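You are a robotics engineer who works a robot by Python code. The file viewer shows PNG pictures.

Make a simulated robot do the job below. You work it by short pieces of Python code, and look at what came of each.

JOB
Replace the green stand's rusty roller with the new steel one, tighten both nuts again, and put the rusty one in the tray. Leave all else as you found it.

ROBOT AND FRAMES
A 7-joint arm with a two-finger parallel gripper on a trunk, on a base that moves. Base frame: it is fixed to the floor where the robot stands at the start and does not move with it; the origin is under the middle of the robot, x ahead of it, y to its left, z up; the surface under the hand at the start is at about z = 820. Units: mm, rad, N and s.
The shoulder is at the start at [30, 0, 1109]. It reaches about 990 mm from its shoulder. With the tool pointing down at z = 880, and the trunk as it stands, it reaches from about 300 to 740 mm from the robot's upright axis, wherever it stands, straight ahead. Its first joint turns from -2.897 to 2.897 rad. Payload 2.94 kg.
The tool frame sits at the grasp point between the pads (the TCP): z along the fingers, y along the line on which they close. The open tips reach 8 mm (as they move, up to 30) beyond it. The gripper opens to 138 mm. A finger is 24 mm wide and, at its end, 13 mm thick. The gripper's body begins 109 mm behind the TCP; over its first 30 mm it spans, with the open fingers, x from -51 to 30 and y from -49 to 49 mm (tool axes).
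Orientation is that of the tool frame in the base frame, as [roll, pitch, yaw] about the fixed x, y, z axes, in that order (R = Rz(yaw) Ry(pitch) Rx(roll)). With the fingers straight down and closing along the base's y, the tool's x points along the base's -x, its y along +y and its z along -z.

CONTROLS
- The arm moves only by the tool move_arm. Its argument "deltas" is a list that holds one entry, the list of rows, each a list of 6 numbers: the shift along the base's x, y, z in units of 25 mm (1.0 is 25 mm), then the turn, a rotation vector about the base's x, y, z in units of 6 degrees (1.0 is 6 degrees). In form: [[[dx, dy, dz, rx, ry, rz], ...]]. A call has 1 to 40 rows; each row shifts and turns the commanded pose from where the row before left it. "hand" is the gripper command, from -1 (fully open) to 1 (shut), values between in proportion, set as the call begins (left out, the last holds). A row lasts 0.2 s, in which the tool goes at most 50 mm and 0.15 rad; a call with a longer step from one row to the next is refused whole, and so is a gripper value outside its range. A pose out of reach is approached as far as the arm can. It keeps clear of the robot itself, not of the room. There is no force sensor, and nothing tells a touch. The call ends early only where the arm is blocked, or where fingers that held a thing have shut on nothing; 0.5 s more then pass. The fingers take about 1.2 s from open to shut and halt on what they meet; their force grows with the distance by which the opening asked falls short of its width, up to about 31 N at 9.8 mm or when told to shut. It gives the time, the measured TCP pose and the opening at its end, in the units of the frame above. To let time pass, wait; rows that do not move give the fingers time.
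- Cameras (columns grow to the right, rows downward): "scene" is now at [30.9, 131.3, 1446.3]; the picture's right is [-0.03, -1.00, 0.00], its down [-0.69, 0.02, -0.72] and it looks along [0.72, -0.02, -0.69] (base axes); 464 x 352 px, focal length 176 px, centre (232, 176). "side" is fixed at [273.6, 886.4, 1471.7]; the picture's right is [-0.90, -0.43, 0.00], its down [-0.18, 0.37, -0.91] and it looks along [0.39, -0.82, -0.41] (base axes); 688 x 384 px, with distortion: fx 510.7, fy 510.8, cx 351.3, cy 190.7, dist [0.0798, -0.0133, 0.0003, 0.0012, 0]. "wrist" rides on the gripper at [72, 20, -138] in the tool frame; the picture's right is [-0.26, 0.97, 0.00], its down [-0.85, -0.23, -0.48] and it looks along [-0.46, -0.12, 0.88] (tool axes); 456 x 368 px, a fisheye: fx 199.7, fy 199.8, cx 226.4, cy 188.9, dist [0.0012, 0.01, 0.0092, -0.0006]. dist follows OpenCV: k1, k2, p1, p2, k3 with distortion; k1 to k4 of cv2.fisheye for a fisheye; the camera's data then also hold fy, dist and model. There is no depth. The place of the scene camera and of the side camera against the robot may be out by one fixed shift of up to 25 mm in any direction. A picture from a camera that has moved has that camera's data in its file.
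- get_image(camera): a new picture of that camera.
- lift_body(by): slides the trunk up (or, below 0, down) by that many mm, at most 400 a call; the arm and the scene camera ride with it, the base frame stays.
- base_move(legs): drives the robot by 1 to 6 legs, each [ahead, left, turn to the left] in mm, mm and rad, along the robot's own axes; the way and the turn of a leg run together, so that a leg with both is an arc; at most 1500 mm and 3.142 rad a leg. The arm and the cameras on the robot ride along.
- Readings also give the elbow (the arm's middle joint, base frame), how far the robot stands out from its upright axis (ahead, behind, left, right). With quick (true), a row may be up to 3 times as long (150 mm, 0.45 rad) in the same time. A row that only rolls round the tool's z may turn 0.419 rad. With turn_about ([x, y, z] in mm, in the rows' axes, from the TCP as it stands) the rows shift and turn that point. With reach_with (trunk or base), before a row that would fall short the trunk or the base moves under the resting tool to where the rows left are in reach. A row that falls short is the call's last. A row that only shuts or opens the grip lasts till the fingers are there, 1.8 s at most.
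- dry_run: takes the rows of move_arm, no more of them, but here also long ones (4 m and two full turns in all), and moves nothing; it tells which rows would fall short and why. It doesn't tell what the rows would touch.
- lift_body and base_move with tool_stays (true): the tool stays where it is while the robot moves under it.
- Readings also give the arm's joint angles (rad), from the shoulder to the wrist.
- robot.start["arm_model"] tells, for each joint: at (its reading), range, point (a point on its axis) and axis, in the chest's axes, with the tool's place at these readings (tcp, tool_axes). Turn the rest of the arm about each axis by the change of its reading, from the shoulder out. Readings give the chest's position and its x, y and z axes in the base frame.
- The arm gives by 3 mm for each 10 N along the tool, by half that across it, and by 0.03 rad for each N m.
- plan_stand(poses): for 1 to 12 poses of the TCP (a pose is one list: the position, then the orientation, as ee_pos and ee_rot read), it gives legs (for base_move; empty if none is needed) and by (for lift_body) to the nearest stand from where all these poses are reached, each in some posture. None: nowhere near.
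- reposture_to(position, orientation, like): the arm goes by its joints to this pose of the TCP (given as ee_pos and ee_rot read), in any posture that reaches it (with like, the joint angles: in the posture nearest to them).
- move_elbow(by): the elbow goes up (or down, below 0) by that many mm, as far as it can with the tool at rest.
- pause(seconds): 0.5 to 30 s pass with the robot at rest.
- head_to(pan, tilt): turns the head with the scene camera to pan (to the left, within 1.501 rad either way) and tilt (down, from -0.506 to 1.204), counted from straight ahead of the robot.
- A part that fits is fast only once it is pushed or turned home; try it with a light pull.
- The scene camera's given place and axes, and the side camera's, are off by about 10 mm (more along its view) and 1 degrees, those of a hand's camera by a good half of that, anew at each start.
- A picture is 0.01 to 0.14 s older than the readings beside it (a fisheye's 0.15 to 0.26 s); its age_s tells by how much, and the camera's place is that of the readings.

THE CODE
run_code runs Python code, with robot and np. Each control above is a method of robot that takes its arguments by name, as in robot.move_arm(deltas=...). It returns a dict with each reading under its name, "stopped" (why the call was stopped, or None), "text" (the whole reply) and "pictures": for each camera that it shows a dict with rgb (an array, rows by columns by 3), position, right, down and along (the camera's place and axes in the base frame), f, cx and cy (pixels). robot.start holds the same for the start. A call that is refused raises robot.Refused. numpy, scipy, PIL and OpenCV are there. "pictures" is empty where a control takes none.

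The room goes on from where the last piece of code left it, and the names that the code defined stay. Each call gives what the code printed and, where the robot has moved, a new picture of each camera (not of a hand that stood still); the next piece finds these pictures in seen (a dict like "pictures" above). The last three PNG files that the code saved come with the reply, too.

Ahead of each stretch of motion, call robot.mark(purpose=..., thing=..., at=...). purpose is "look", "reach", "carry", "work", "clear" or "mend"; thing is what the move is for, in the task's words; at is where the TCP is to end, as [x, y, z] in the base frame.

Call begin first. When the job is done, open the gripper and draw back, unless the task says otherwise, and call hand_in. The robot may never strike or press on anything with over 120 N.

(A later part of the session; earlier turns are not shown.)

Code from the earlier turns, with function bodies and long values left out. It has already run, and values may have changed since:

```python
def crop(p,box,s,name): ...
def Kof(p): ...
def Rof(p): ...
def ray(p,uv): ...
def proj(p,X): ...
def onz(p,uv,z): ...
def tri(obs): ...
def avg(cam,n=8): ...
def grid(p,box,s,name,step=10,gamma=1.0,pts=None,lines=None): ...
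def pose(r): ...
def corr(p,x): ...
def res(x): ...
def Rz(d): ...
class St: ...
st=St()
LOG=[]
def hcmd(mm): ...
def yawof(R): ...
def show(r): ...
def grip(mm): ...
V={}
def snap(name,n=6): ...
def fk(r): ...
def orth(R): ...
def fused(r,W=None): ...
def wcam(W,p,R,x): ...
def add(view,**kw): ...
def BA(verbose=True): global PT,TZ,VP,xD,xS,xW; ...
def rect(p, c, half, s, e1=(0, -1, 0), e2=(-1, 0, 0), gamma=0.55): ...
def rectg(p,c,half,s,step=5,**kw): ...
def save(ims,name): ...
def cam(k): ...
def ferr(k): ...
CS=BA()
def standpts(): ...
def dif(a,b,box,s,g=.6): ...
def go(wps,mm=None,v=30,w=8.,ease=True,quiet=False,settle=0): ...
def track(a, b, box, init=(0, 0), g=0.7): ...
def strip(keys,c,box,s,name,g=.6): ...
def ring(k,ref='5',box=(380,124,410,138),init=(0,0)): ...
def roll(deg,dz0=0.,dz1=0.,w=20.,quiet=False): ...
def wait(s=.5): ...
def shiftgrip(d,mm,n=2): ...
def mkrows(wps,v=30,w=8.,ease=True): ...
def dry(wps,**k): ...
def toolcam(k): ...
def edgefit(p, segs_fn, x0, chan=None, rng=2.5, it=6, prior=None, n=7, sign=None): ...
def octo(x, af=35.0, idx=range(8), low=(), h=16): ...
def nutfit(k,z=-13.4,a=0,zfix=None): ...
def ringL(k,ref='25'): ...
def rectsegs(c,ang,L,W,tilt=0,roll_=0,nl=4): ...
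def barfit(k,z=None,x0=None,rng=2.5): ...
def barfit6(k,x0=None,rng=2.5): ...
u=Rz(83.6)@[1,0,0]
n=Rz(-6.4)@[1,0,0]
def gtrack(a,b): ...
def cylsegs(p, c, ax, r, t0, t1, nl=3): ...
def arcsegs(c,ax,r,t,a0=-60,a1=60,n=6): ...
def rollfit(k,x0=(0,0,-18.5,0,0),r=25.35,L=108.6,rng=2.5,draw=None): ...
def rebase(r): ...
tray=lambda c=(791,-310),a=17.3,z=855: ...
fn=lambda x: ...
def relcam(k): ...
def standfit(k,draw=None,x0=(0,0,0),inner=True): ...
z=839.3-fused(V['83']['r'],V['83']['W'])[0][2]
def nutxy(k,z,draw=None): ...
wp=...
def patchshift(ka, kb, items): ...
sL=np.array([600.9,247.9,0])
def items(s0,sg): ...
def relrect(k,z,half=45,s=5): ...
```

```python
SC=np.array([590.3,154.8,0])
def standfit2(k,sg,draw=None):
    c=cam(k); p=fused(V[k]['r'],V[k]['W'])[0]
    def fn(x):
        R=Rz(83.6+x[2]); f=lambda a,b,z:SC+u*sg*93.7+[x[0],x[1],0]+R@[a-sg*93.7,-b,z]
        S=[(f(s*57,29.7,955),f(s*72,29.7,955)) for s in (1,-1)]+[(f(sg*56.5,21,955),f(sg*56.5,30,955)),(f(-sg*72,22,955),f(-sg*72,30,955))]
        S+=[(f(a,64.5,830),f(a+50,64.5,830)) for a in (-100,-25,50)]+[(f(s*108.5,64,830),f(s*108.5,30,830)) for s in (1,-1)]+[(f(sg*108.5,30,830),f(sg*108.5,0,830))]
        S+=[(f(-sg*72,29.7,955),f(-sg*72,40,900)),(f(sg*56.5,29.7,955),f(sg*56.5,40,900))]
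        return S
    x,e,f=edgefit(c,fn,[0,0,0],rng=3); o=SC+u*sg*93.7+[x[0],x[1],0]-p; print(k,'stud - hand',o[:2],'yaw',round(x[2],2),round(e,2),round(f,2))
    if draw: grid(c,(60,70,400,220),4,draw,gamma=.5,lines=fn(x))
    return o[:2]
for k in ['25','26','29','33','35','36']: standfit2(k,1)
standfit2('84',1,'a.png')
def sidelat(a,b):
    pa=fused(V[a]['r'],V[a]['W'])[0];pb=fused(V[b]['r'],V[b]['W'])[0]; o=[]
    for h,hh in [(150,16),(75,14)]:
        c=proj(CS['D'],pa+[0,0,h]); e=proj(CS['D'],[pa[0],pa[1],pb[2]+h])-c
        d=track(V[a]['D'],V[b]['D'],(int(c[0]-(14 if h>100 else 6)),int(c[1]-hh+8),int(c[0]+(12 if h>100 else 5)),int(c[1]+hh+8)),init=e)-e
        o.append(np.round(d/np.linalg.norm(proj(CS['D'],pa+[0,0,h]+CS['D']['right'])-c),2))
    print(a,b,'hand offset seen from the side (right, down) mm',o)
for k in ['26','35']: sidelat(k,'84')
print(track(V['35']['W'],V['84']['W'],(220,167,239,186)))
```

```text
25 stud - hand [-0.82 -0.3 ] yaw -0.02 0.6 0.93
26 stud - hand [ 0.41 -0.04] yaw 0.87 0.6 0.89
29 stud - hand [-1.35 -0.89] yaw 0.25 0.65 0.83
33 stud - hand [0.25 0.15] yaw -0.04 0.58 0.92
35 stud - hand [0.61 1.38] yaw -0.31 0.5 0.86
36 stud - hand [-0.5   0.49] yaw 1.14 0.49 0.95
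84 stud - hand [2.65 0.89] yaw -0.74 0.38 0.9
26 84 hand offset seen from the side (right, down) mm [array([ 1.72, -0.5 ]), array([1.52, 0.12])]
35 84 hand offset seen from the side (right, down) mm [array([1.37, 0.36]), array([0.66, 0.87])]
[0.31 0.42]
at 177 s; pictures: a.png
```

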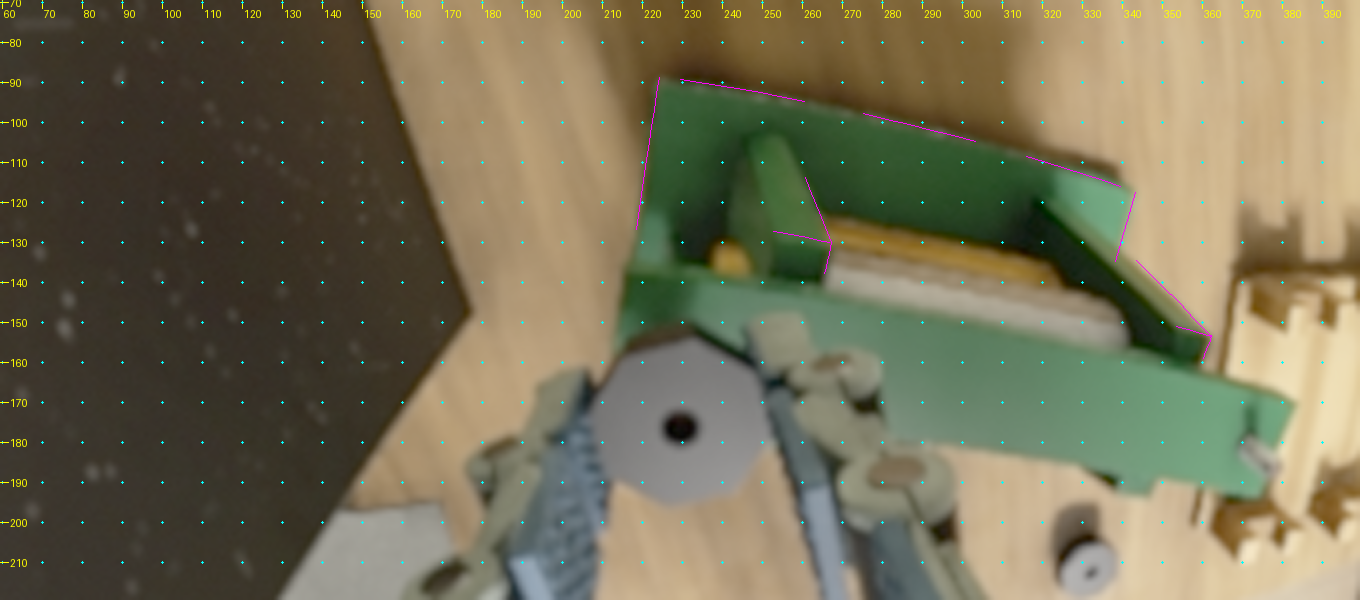

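```python
go([[603.6,248.1,1022.5,197,2],[603.6,248.1,1012.5,197,2.2]],ease=False,settle=2); snap('85'); ferr('85'); a=gtrack('84','85'); standfit2('85',1); sidelat('35','85')
print('nut in hand px',track(V['84']['W'],V['85']['W'],(220,167,239,186)))
strip(['35','84','85'],'W',(195,115,275,205),6,'a.png',g=.45)
```

```text
t178.8 cmd [ 603.6  248.1 1012.5] yaw 197.0 | err [-1.5 -0.4 -0.4] rot [ 0.07 -0.1   0.13] open 35.1 j7 -2.805 
85 fused [ 602.4   248.32 1012.83] err [-1.2   0.22  0.33] [ 0.04 -0.05  0.11]
84 85 side cam rise -11.55 cmd -11.50 reading -12.36 [-1.16  7.3 ]
85 stud - hand [-0.14  1.22] yaw -0.27 0.51 0.98
35 85 hand offset seen from the side (right, down) mm [array([-0.42, -0.23]), array([-0.84, -0.45])]
nut in hand px [0.04 0.13]
at 179 s; pictures: scene, wrist, side, a.png
```

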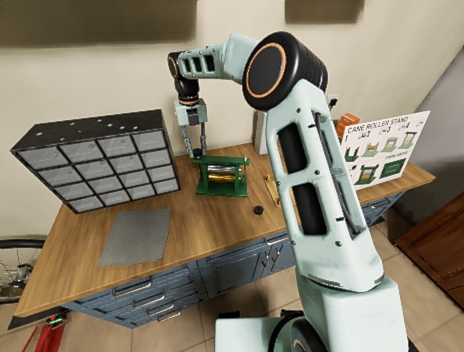

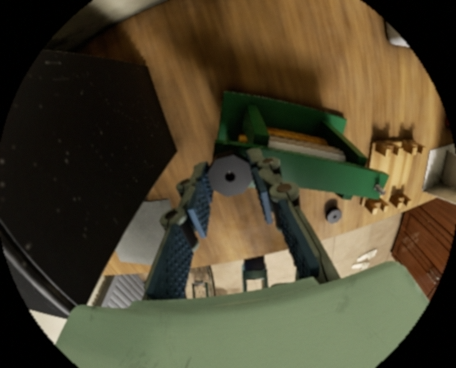

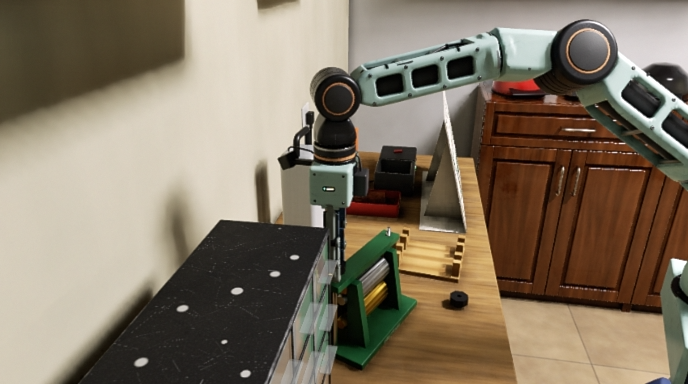

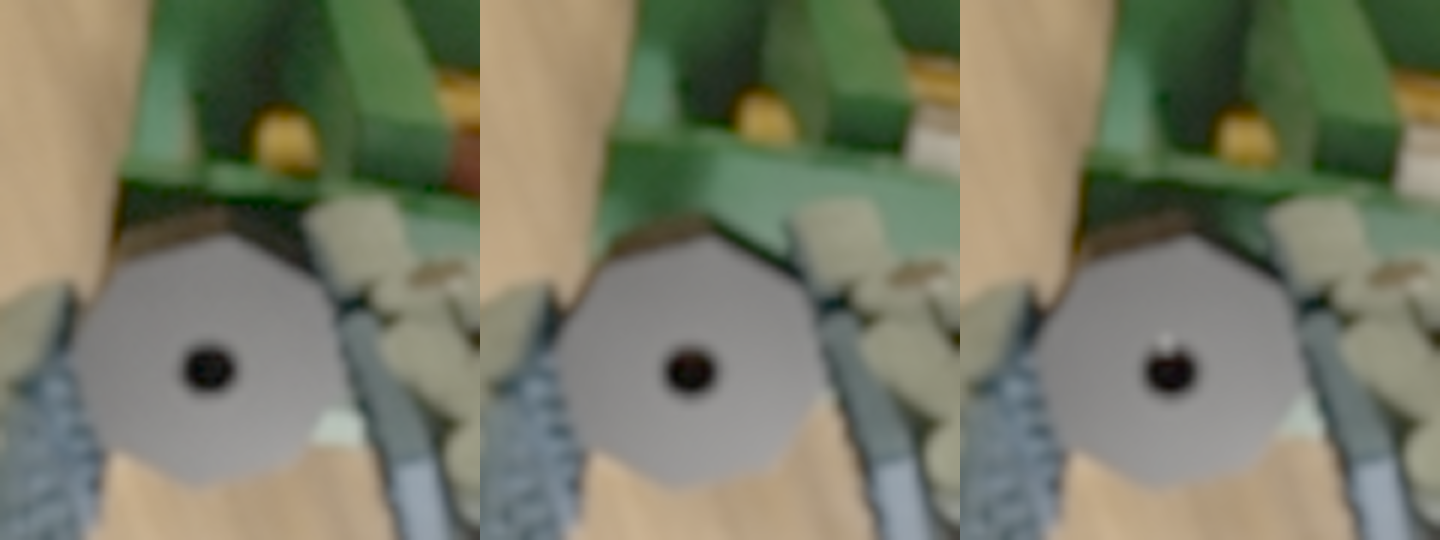

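```python
go([603.2,248.1,1003.3,197],v=3,ease=False,settle=1); snap('86',3); ferr('86'); a=gtrack('85','86'); ringL('86')
assert a<-5
robot.mark(purpose='work',thing='left nut',at=[601.5,248,1001])
t=robot.dry_run(deltas=[[[0,0,0,0,0,-8/6]]+[[0,0,0,0,0,-344/22/6]]*22+[[0,0,0,0,0,-8/6]]])['text']; print(t); assert 'every row' in t
roll(-360,dz0=-.7,dz1=0,w=16); snap('87',3); ferr('87'); ringL('87')
print('nut in hand px',track(V['84']['W'],V['87']['W'],(220,167,239,186)))
strip(['25','86','87'],'W',(195,115,275,205),6,'a.png',g=.45)
```

```text
t179.9 cmd [ 603.2  248.1 1003.3] yaw 197.0 | err [-2.7  0.8  2.8] rot [-0.04 -0.19  0.13] open 35.1 j7 -2.8 
86 fused [ 600.85  248.91 1006.42] err [-2.35  0.81  3.12] [-0.04 -0.13  0.11]
85 86 side cam rise -8.00 cmd -9.20 reading -6.41 [0.36 4.98]
86 ring px [-0.81 -3.41] rise mm 5.25 cmd rise 1.8 stand [ 0.04 -0.11]
every row is in reach
t185.1 cmd [ 603.2  248.1 1002.6] yaw -163.0 | err [-3.6  0.3  2.4] rot [ 0.   -0.12 -0.16] open 35.1 j7 3.005 
87 fused [ 600.43  248.3  1004.99] err [-2.77  0.2   2.39] [-0.01 -0.15 -0.08]
87 ring px [ 0.69 -2.59] rise mm 3.98 cmd rise 1.1 stand [-0.04 -0.05]
nut in hand px [-0.28  0.01]
at 185 s; pictures: scene, wrist, side, a.png
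```

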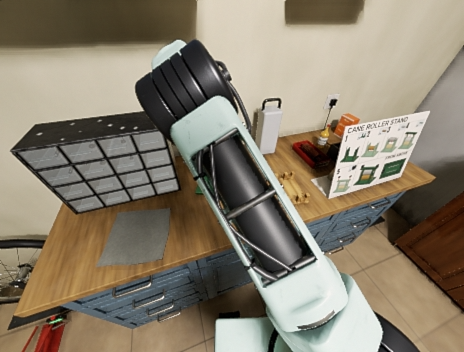

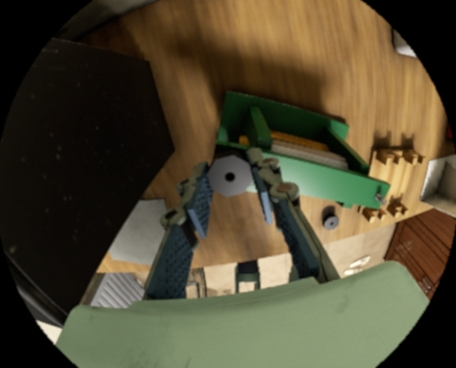

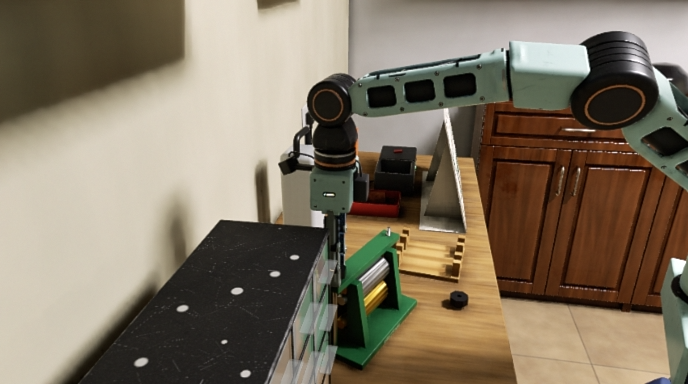

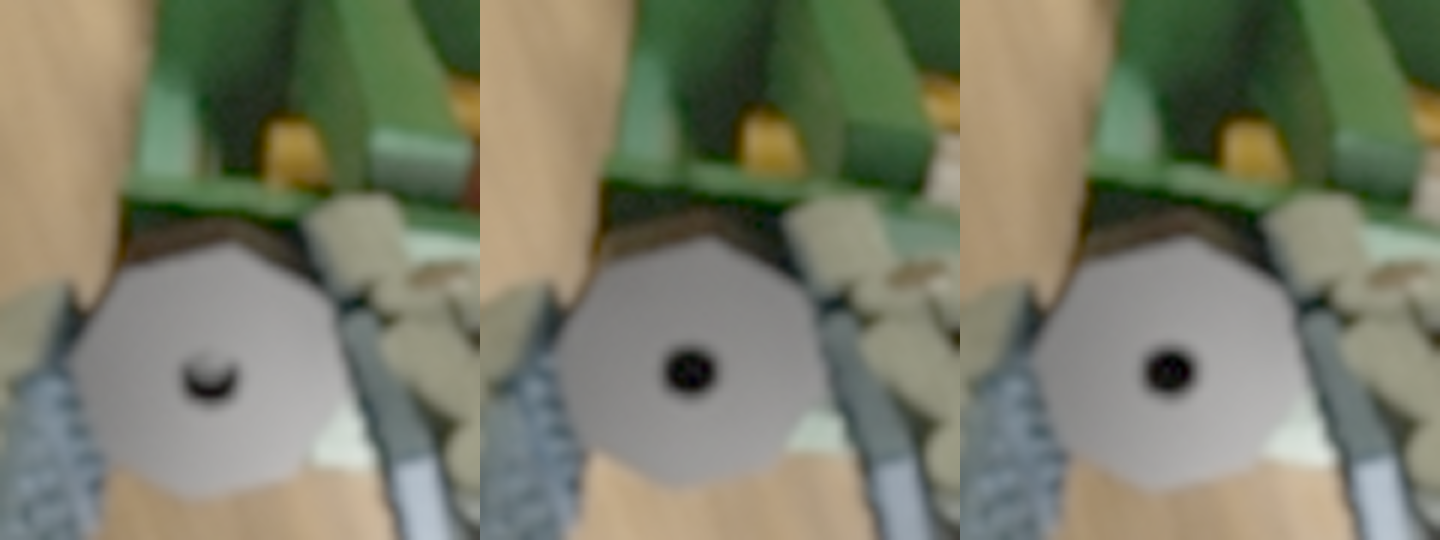

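```python
grip(50); snap('88',2); ferr('88'); ringL('88')
roll(360,dz0=-.5,w=20); snap('89',3); ferr('89'); x=nutfit('89',zfix=-10.5)
d=np.clip((Rz(st.yaw)@np.r_[x[:2],0])*.7,-1.5,1.5)
shiftgrip(d,0); snap('90',3); ferr('90'); a=ringL('90'); nutfit('90',-10)
assert 33<st.r['opening']<36.5
roll(-360,dz0=-1.0,dz1=-.7,w=16); snap('91',3); ferr('91'); b=ringL('91'); nutfit('91',-10); print('down',a-b)
```

```text
t185.6 cmd [ 603.2  248.1 1002.6] yaw -163.0 | err [-2.1 -1.9  0.8] rot [-0.05 -0.14 -0.21] open 50.4 j7 3.005 
88 fused [ 601.02  247.02 1003.52] err [-2.18 -1.08  0.92] [-0.04 -0.14 -0.17]
88 ring px [ 1.05 -2.17] rise mm 3.34 cmd rise 1.1 stand [-0.04 -0.05]
t190.0 cmd [ 603.2  248.1 1002.1] yaw 197.0 | err [-1.2 -1.5  1. ] rot [-0.51 -0.22  0.13] open 50.4 j7 -2.789 
89 fused [ 602.55  247.04 1003.23] err [-0.65 -1.06  1.13] [-0.45 -0.16  0.07]
89 nut in hand frame [-0.09  0.05 34.67 -0.32] world offset [ 0.1  -0.02] 0.24
t191.2 cmd [ 603.27  248.08 1002.1 ] yaw 197.0 | err [-1.77 -0.78  1.1 ] rot [-0.4  -0.18  0.13] open 34.7 j7 -2.787 
90 fused [ 601.24  248.03 1003.43] err [-2.03 -0.05  1.33] [-0.33 -0.16  0.1 ]
90 ring px [-0.96 -1.19] rise mm 1.83 cmd rise 0.6 stand [ 0.   -0.14]
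90 nut in hand frame [-0.74  0.48 -9.78 -1.53] world offset [ 0.84 -0.25] 0.27
t196.4 cmd [ 603.27  248.08 1000.4 ] yaw -163.0 | err [-3.07  0.82  1.1 ] rot [-0.4  -0.18 -0.33] open 34.7 j7 3.019 
91 fused [ 601.12  248.26 1002.11] err [-2.15  0.18  1.71] [-0.35 -0.15 -0.38]
91 ring px [ 0.55 -0.27] rise mm 0.42 cmd rise -1.1 stand [-0.01 -0.03]
91 nut in hand frame [-0.94  0.56 -9.09 -1.88] world offset [ 1.06 -0.26] 0.27
down 1.4132160197711496
at 196 s; pictures: scene, wrist, side
```

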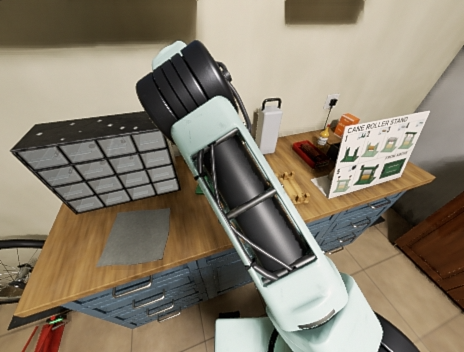

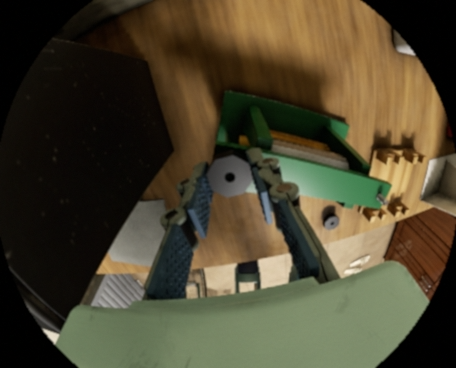

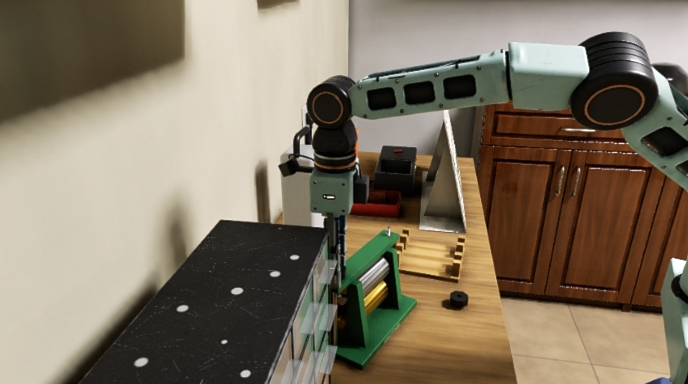

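```python
def roll(deg,dz0=0.,dz1=0.,w=20.,quiet=False,dxy=(0,0),tilt=(0,0),settle=0):
    s=np.sign(deg); a=abs(deg)-16; n=int(np.ceil(a/w))
    rows=[[0,0,dz0/25,0,0,s*8/6]]+[[0,0,0,0,0,s*a/n/6]]*n+[[dxy[0]/25,dxy[1]/25,dz1/25,tilt[0]/6,tilt[1]/6,s*8/6]]+[[0]*6]*settle
    r=robot.move_arm(deltas=[[[float(x) for x in q] for q in rows]]); st.p=st.p+[dxy[0],dxy[1],dz0+dz1]; st.yaw+=deg; st.r=r
    LOG.append((st.p.copy(),st.yaw,{k:v for k,v in r.items() if k!='pictures'}))
    if not quiet or r['stopped']: show(r)
    if r['stopped'] or 'short' in r['text']: print(r['text']); raise RuntimeError('stopped')
    return r
grip(50)
roll(360,dz0=0,w=20,tilt=(.35,.15),dxy=(-.5,0)); snap('92',3); ferr('92'); x=nutfit('92',zfix=-10.5)
d=np.clip((Rz(st.yaw)@np.r_[x[:2],0])*.7,-1.5,1.5)
shiftgrip(d,0); snap('93',3); ferr('93'); a=ringL('93'); nutfit('93',-10)
assert 33<st.r['opening']<36.5
roll(-255,dz0=-.6,dz1=-.5,w=16,settle=2); snap('94',4); ferr('94'); b=ringL('94'); print('down',a-b)
strip(['25','93','94'],'W',(195,125,275,205),6,'a.png',g=.4)
```

```text
t197.0 cmd [ 603.27  248.08 1000.4 ] yaw -163.0 | err [-1.57 -0.28  0.9 ] rot [-0.42 -0.13  0.02] open 49.4 j7 3.014 
t201.4 cmd [ 602.77  248.08 1000.4 ] yaw 197.0 | err [-0.97 -0.68  0.9 ] rot [ 0.14  0.04 -0.1 ] open 49.4 j7 -2.796 
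92 fused [ 601.6   247.22 1002.84] err [-1.17 -0.87  2.44] [ 0.15  0.05 -0.05]
92 nut in hand frame [ 0.15  0.25 34.65  1.68] world offset [-0.07 -0.29] 0.2
t202.5 cmd [ 602.72  247.88 1000.4 ] yaw 197.0 | err [-1.22  0.62  1.5 ] rot [0.25 0.08 0.02] open 35.0 j7 -2.798 
93 fused [ 601.12  248.46 1002.83] err [-1.61  0.58  2.43] [0.29 0.09 0.09]
93 ring px [-1.13 -1.84] rise mm 2.83 cmd rise -1.1 stand [ 0.   -0.14]
93 nut in hand frame [  0.05   0.42 -10.91  -1.29] world offset [ 0.07 -0.42] 0.23
t206.4 cmd [602.72 247.88 999.3 ] yaw -58.0 | err [-2.42  1.12  2.5 ] rot [-0.16  0.14 -0.25] open 35.0 j7 1.321 
94 fused [ 600.17  248.32 1002.33] err [-2.55  0.44  3.03] [-0.15  0.24 -0.18]
94 ring px [-0.36 -0.72] rise mm 1.11 cmd rise -2.2 stand [ 0.02 -0.12]
down 1.7208726303017832
at 206 s; pictures: scene, wrist, side, a.png
```

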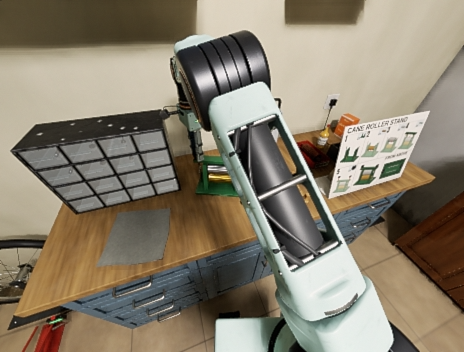

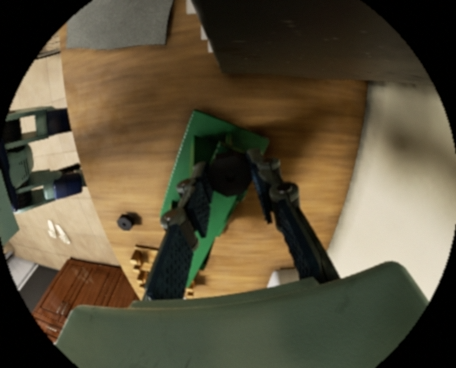

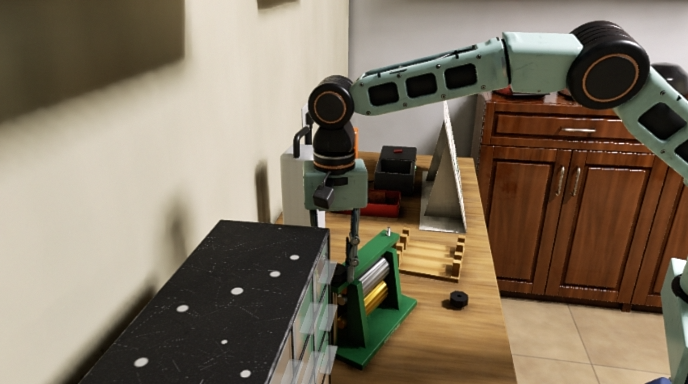

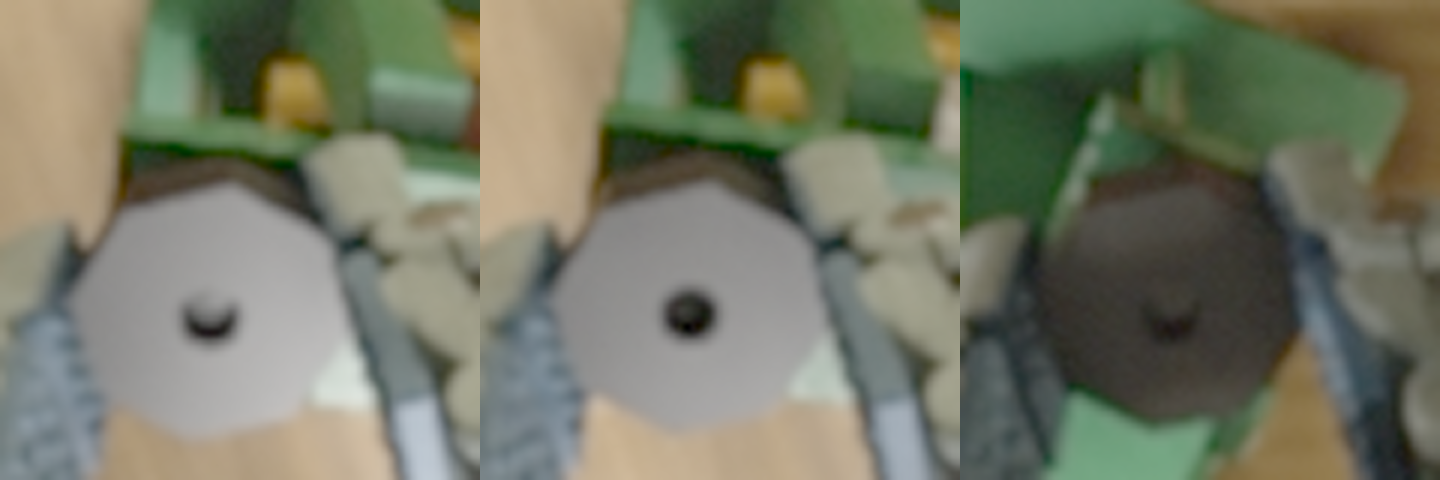

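```python
def yawlag(r):
    y=yawof(fused(r)[1]); return (y-st.yaw+180)%360-180
def tighten(limit,step=15):
    o0=st.r['opening']
    while st.yaw-step>=limit-.01:
        r=go(list(st.p)+[st.yaw-step],w=7.5,ease=False,quiet=True); lag=yawlag(r)
        print('yaw %.0f lag %.2f open %.1f z %.1f'%(st.yaw,lag,r['opening'],fused(r)[0][2]))
        if r['stopped'] or lag>1.0 or r['opening']>o0+.8: return True
    return False
print(tighten(-163)); snap('95',6); ferr('95'); ringL('95'); nutfit('95',-10)
strip(['94','95'],'W',(190,125,280,215),8,'a.png',g=.4)
```

```text
yaw -73 lag -0.52 open 35.0 z 1002.1
yaw -88 lag -0.38 open 35.0 z 1002.0
yaw -103 lag -0.22 open 35.0 z 1001.6
yaw -118 lag -0.04 open 35.0 z 1001.5
yaw -133 lag -0.07 open 35.0 z 1001.6
yaw -148 lag 0.15 open 35.0 z 1001.8
yaw -163 lag 0.06 open 35.0 z 1001.4
False
95 fused [ 600.78  248.19 1001.85] err [-1.94  0.3   2.55] [ 0.2  -0.1   0.09]
95 ring px [ 0.85 -0.67] rise mm 1.03 cmd rise -2.2 stand [-0.   -0.02]
95 nut in hand frame [ -0.2    0.56 -10.24  -1.39] world offset [ 0.36 -0.47] 0.24
at 211 s; pictures: scene, wrist, side, a.png
```

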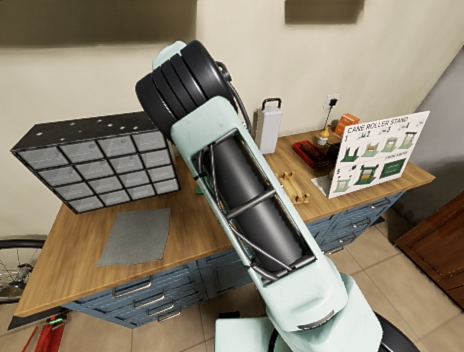

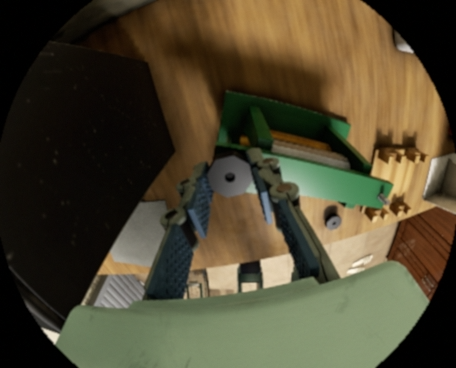

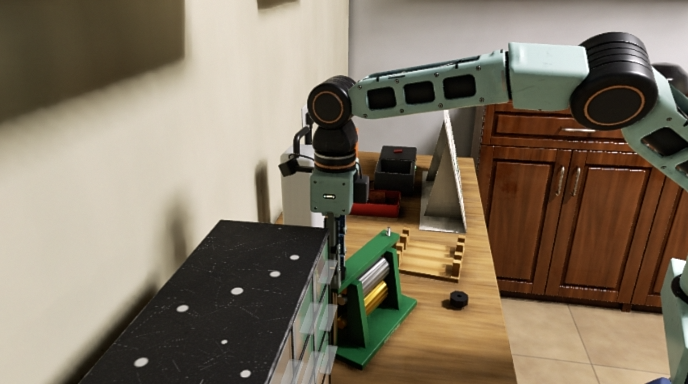

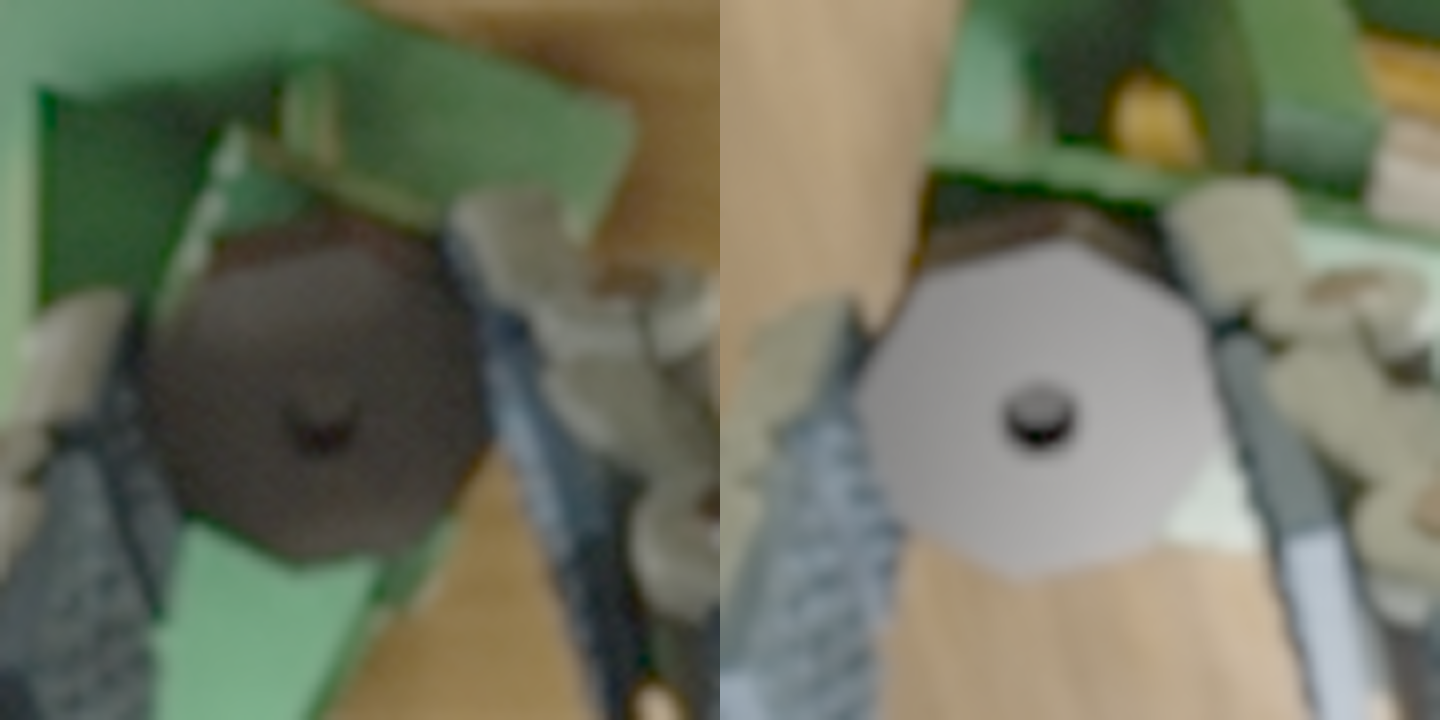

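```python
grip(50); snap('96',6); ferr('96'); nutfit('96',-11)
roll(360,dz0=0,w=20,dxy=(-.4,0),settle=1); snap('97',6); ferr('97'); x=nutfit('97',zfix=-11)
strip(['24','96','27','97'],'W',(214,162,246,194),11,'a.png',g=.6)
strip(['24','96','27','97'],'D',(326,255,354,290),12,'b.png',g=.5)
for a,b in [('24','96'),('27','97'),('24','27')]: print(a,b,track(V[a]['D'],V[b]['D'],(340,262,349,282)))
```

```text
t212.1 cmd [602.72 247.88 999.3 ] yaw -163.0 | err [-1.32  0.52 -0.2 ] rot [ 0.19 -0.12  0.02] open 49.6 j7 3.0 
96 fused [ 601.    248.18 1000.31] err [-1.73  0.29  1.01] [ 0.18 -0.11  0.05]
96 nut in hand frame [-1.04 -0.18 -7.68  0.33] world offset [0.94 0.47] 0.4
t216.5 cmd [602.32 247.88 999.3 ] yaw 197.0 | err [-1.62 -2.28  1.7 ] rot [-0.03 -0.01  0.02] open 49.6 j7 -2.8 
97 fused [ 600.06  246.53 1001.45] err [-2.27 -1.35  2.15] [ 0.08 -0.04  0.08]
97 nut in hand frame [-0.27 -1.02 35.33  1.51] world offset [-0.04  1.05] 0.41
24 96 [0.03 0.05]
27 97 [0.88 0.86]
24 27 [-0.06 -0.74]
at 217 s; pictures: scene, wrist, side, a.png, b.png
```

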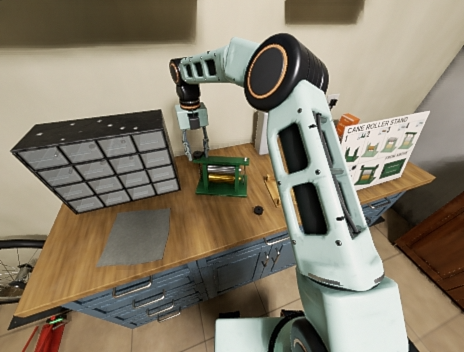

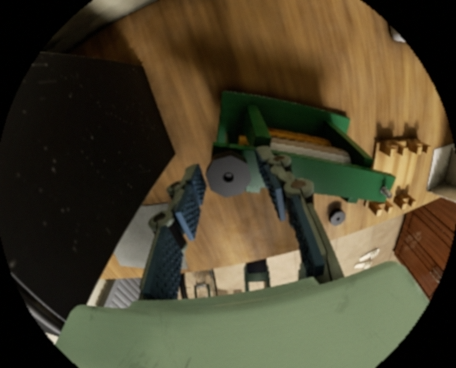

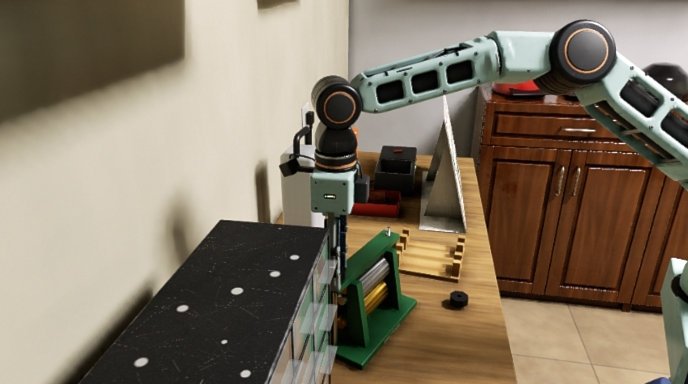

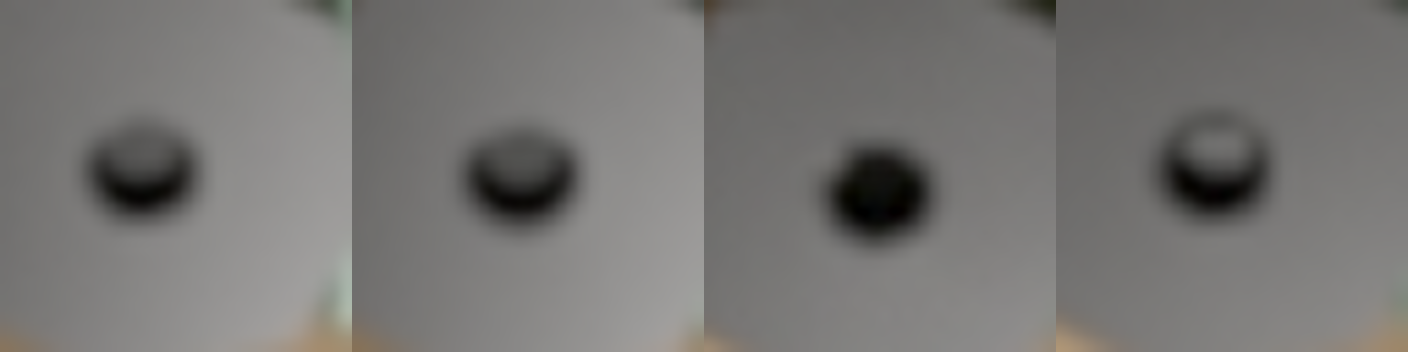

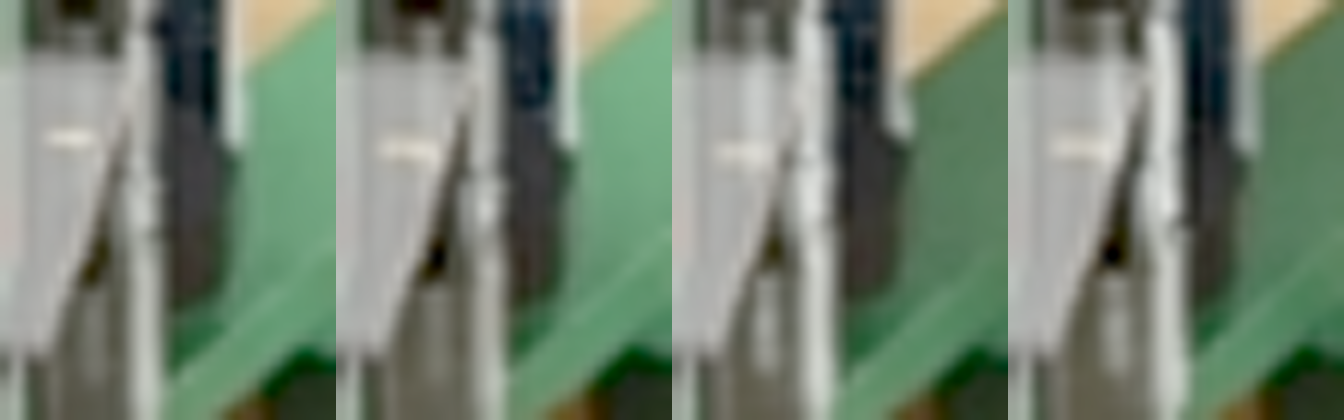

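```python
shiftgrip([0,.7,0],0); snap('98',3); ferr('98'); nutfit('98',-10)
print(tighten(107,15)); snap('99',6); ferr('99'); ringL('99'); nutfit('99',-10)
strip(['98','99'],'W',(190,125,280,215),8,'a.png',g=.4)
```

```text
t217.7 cmd [602.32 248.58 999.3 ] yaw 197.0 | err [-0.82 -1.38  0.4 ] rot [-0.03 -0.01 -0.04] open 34.7 j7 -2.796 
98 fused [ 600.22  248.3  1000.41] err [-2.11 -0.28  1.11] [ 0.13 -0.04  0.06]
98 nut in hand frame [-0.39  0.43 -9.74 -0.24] world offset [ 0.5 -0.3] 0.32
yaw 182 lag 0.14 open 34.7 z 999.9
yaw 167 lag 0.22 open 34.7 z 999.9
yaw 152 lag -0.05 open 34.7 z 1000.4
yaw 137 lag 0.34 open 34.7 z 1000.2
yaw 122 lag -0.03 open 34.7 z 1000.1
yaw 107 lag -0.05 open 34.7 z 999.7
False
99 fused [600.64 248.11 999.85] err [-1.69 -0.48  0.55] [-0.08 -0.2  -0.05]
99 ring px [-0.46  0.49] rise mm -0.75 cmd rise -2.2 stand [ 0.04 -0.02]
99 nut in hand frame [  1.56  -0.01 -12.74  -0.29] world offset [-0.44  1.49] 0.34
at 223 s; pictures: scene, wrist, side, a.png
```

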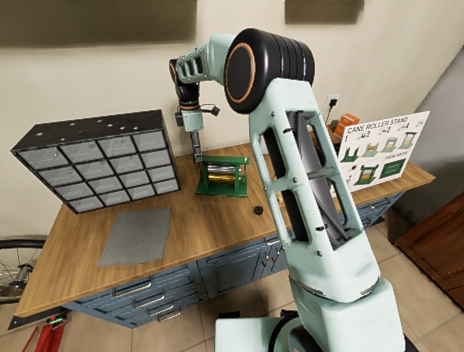

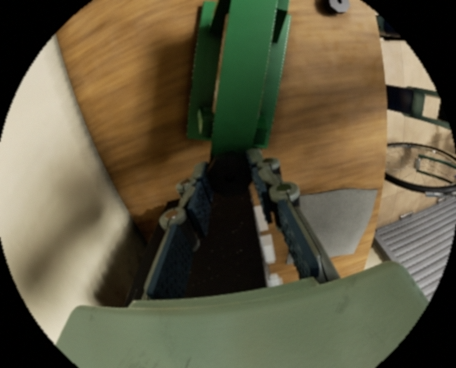

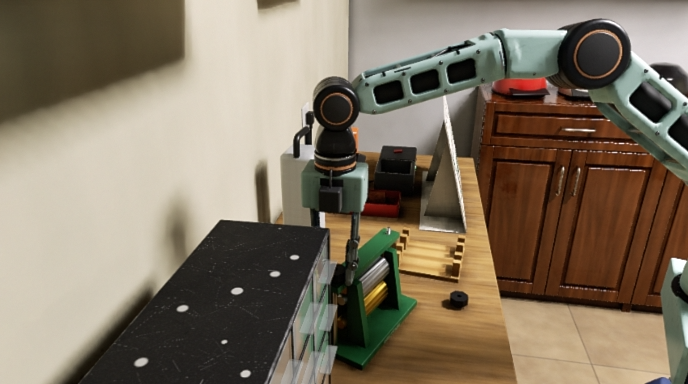

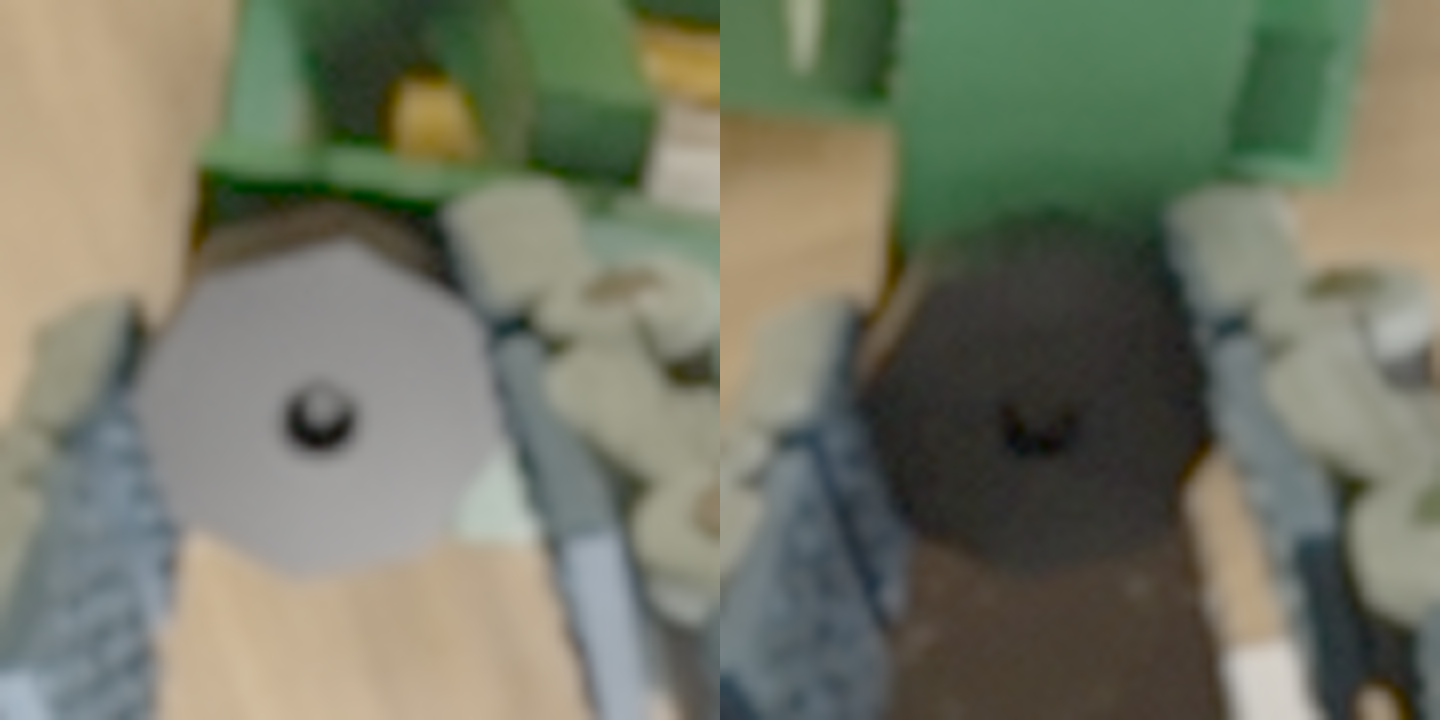

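```python
V['99']['D']=avg('side',8)
strip(['0','19','34','99'],'D',(324,255,354,295),12,'b.png',g=.45)
for k in ['0','19','34','99']:
    f=V[k]['D']['fl']; print(k); print(np.round(f[261:286,339:342].mean((1,2)),0))
def bodyrise(a,b):
    pa=fused(V[a]['r'],V[a]['W'])[0];pb=fused(V[b]['r'],V[b]['W'])[0]; c=proj(CS['D'],pa+[0,0,25]); e=proj(CS['D'],[pa[0],pa[1],pb[2]+25])-c
    d=track(V[a]['D'],V[b]['D'],(331,228,347,258),init=e); s=(proj(CS['D'],pa+[0,0,26])-c)[1]; print(a,b,'finger rise %.2f'%(d[1]/s),d)
for a,b in [('25','26'),('29','30'),('86','87'),('90','91'),('93','95')]: bodyrise(a,b)
for a,b in [('5','8'),('12','13')]: print(track(V[a]['D'],V[b]['D'],(380,195,397,232),init=(0,-.6))/-(proj(CS['D'],[580,80,1010])-proj(CS['D'],[580,80,1011]))[1])
```

```text
0
[126. 129. 104.  42.  24.  28.  30.  30.  30.  30.  30.  30.  28.  16.  11.  11.  12.  12.  13.  12.   9.   9.  11.  12.  18.]
19
[125. 128. 105.  48.  32.  35.  36.  37.  36.  37.  36.  37.  35.  24.  18.  17.  18.  17.  17.  17.  19.  19.  23.  24.  33.]
34
[130.  58.  16.  14.  15.  14.  14.  14.  14.  15.  14.   8.   3.   3.   4.   4.   4.   4.  10.  14.   5.   4.   3.   3.   5.]
99
[132. 136. 111.  39.   9.  12.  13.  13.  12.  12.  12.  12.  11.   6.   3.   3.   4.   4.   4.   4.   4.   1.   2.   2.   5.]
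25 26 finger rise 1.08 [ 0.25 -0.57]
29 30 finger rise 1.60 [ 0.17 -0.85]
86 87 finger rise -1.02 [-0.21  0.55]
90 91 finger rise -1.07 [-0.34  0.57]
93 95 finger rise -1.54 [-0.16  0.82]
[0.7  1.57]
[0.5  1.57]
at 223 s; pictures: b.png
```

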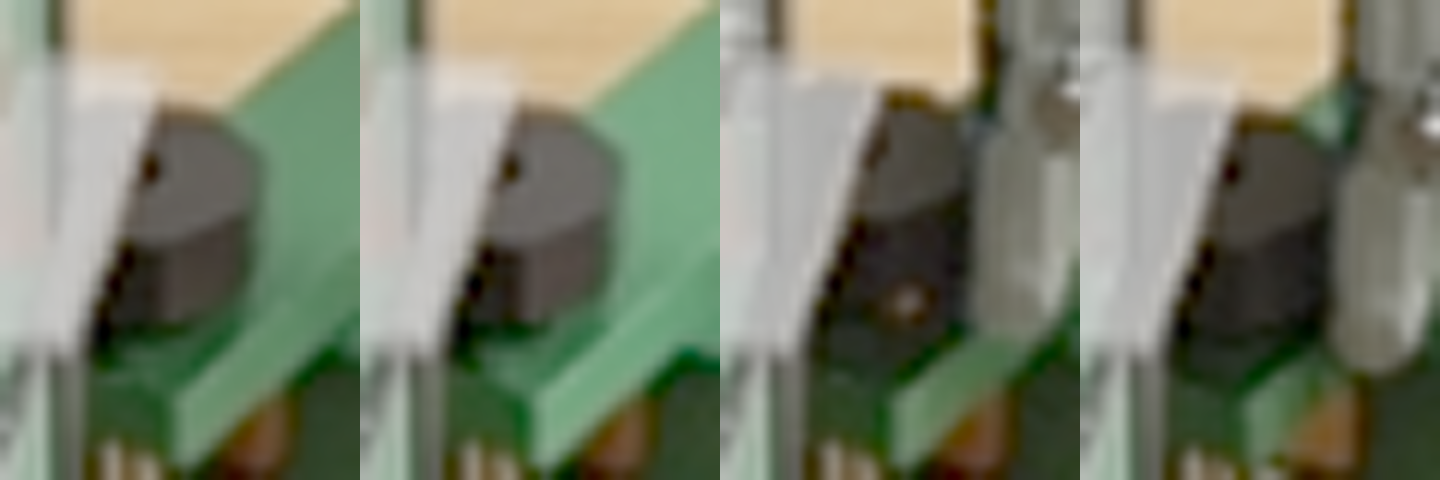

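```python
print(tighten(17,15)); snap('100',6); V['100']['D']=avg('side',8); ferr('100'); ringL('100'); nutfit('100',-10)
strip(['99','100'],'W',(190,125,280,215),8,'a.png',g=.4)
```

```text
yaw 92 lag 0.17 open 34.7 z 1000.0
yaw 77 lag -0.11 open 34.7 z 1000.0
yaw 62 lag 0.01 open 34.7 z 1000.0
yaw 47 lag 0.23 open 34.7 z 1000.0
yaw 32 lag 0.07 open 34.7 z 1000.0
yaw 17 lag 0.70 open 34.7 z 1000.5
False
100 fused [ 600.82  248.55 1000.61] err [-1.5  -0.03  1.31] [-0.18 -0.31  0.71]
100 ring px [0.12 0.59] rise mm -0.91 cmd rise -2.2 stand [ 0.01 -0.07]
100 nut in hand frame [ -0.21  -0.1  -11.33  -0.51] world offset [-0.18 -0.16] 0.24
at 228 s; pictures: scene, wrist, side, a.png
```

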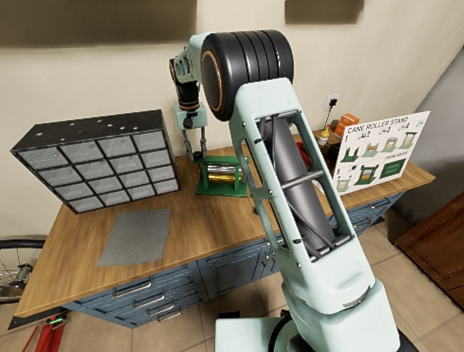

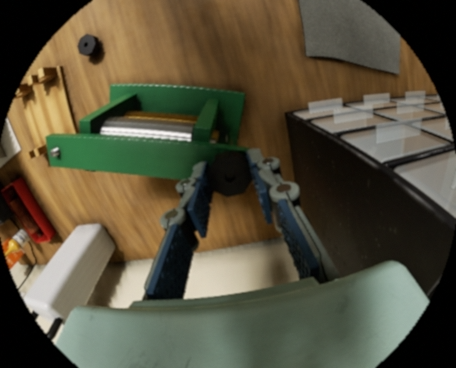

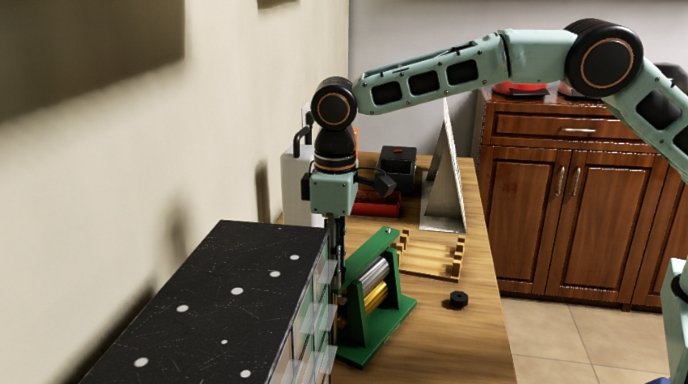

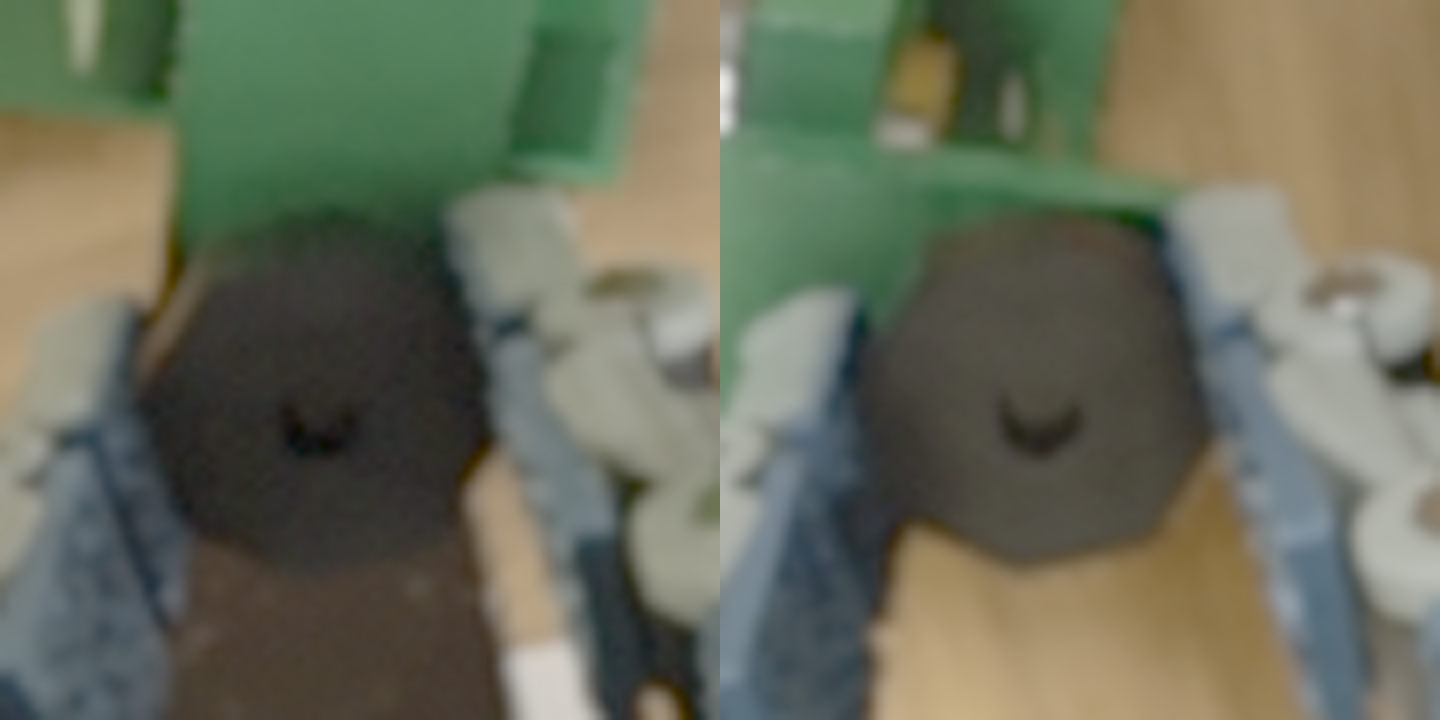

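```python
strip(['82','96','99','100'],'D',(368,218,404,258),10,'a.png',g=.6)
for k in ['84','91','94','95','96','97','98','99','100']:
    print(k,track(V['82']['D'],V[k]['D'],(391,229,402,240),init=(0,-2.5 if k=='100' else 0)),track(V['82']['D'],V[k]['D'],(372,228,384,240),init=(0,-2.5 if k=='100' else 0)))
strip(['82','100'],'S',(188,140,260,204),10,'b.png')
strip(['82','100'],'D',(322,215,412,310),8,'c.png')
```

```text
84 [0.08 0.08] [-0.37  0.3 ]
91 [ 0.01 -0.  ] [ 0.09 -0.11]
94 [-0.01 -0.01] [ 0.04 -0.07]
95 [-0.02 -0.02] [ 0.01 -0.06]
96 [-0.02 -0.02] [ 0.03 -0.08]
97 [0.08 0.1 ] [-0.32  0.27]
98 [0.09 0.08] [-0.36  0.3 ]
99 [ 0.02 -1.54] [-0.87 -0.78]
100 [-0.12 -3.6 ] [-3.34 -0.51]
at 228 s; pictures: a.png, b.png, c.png
```

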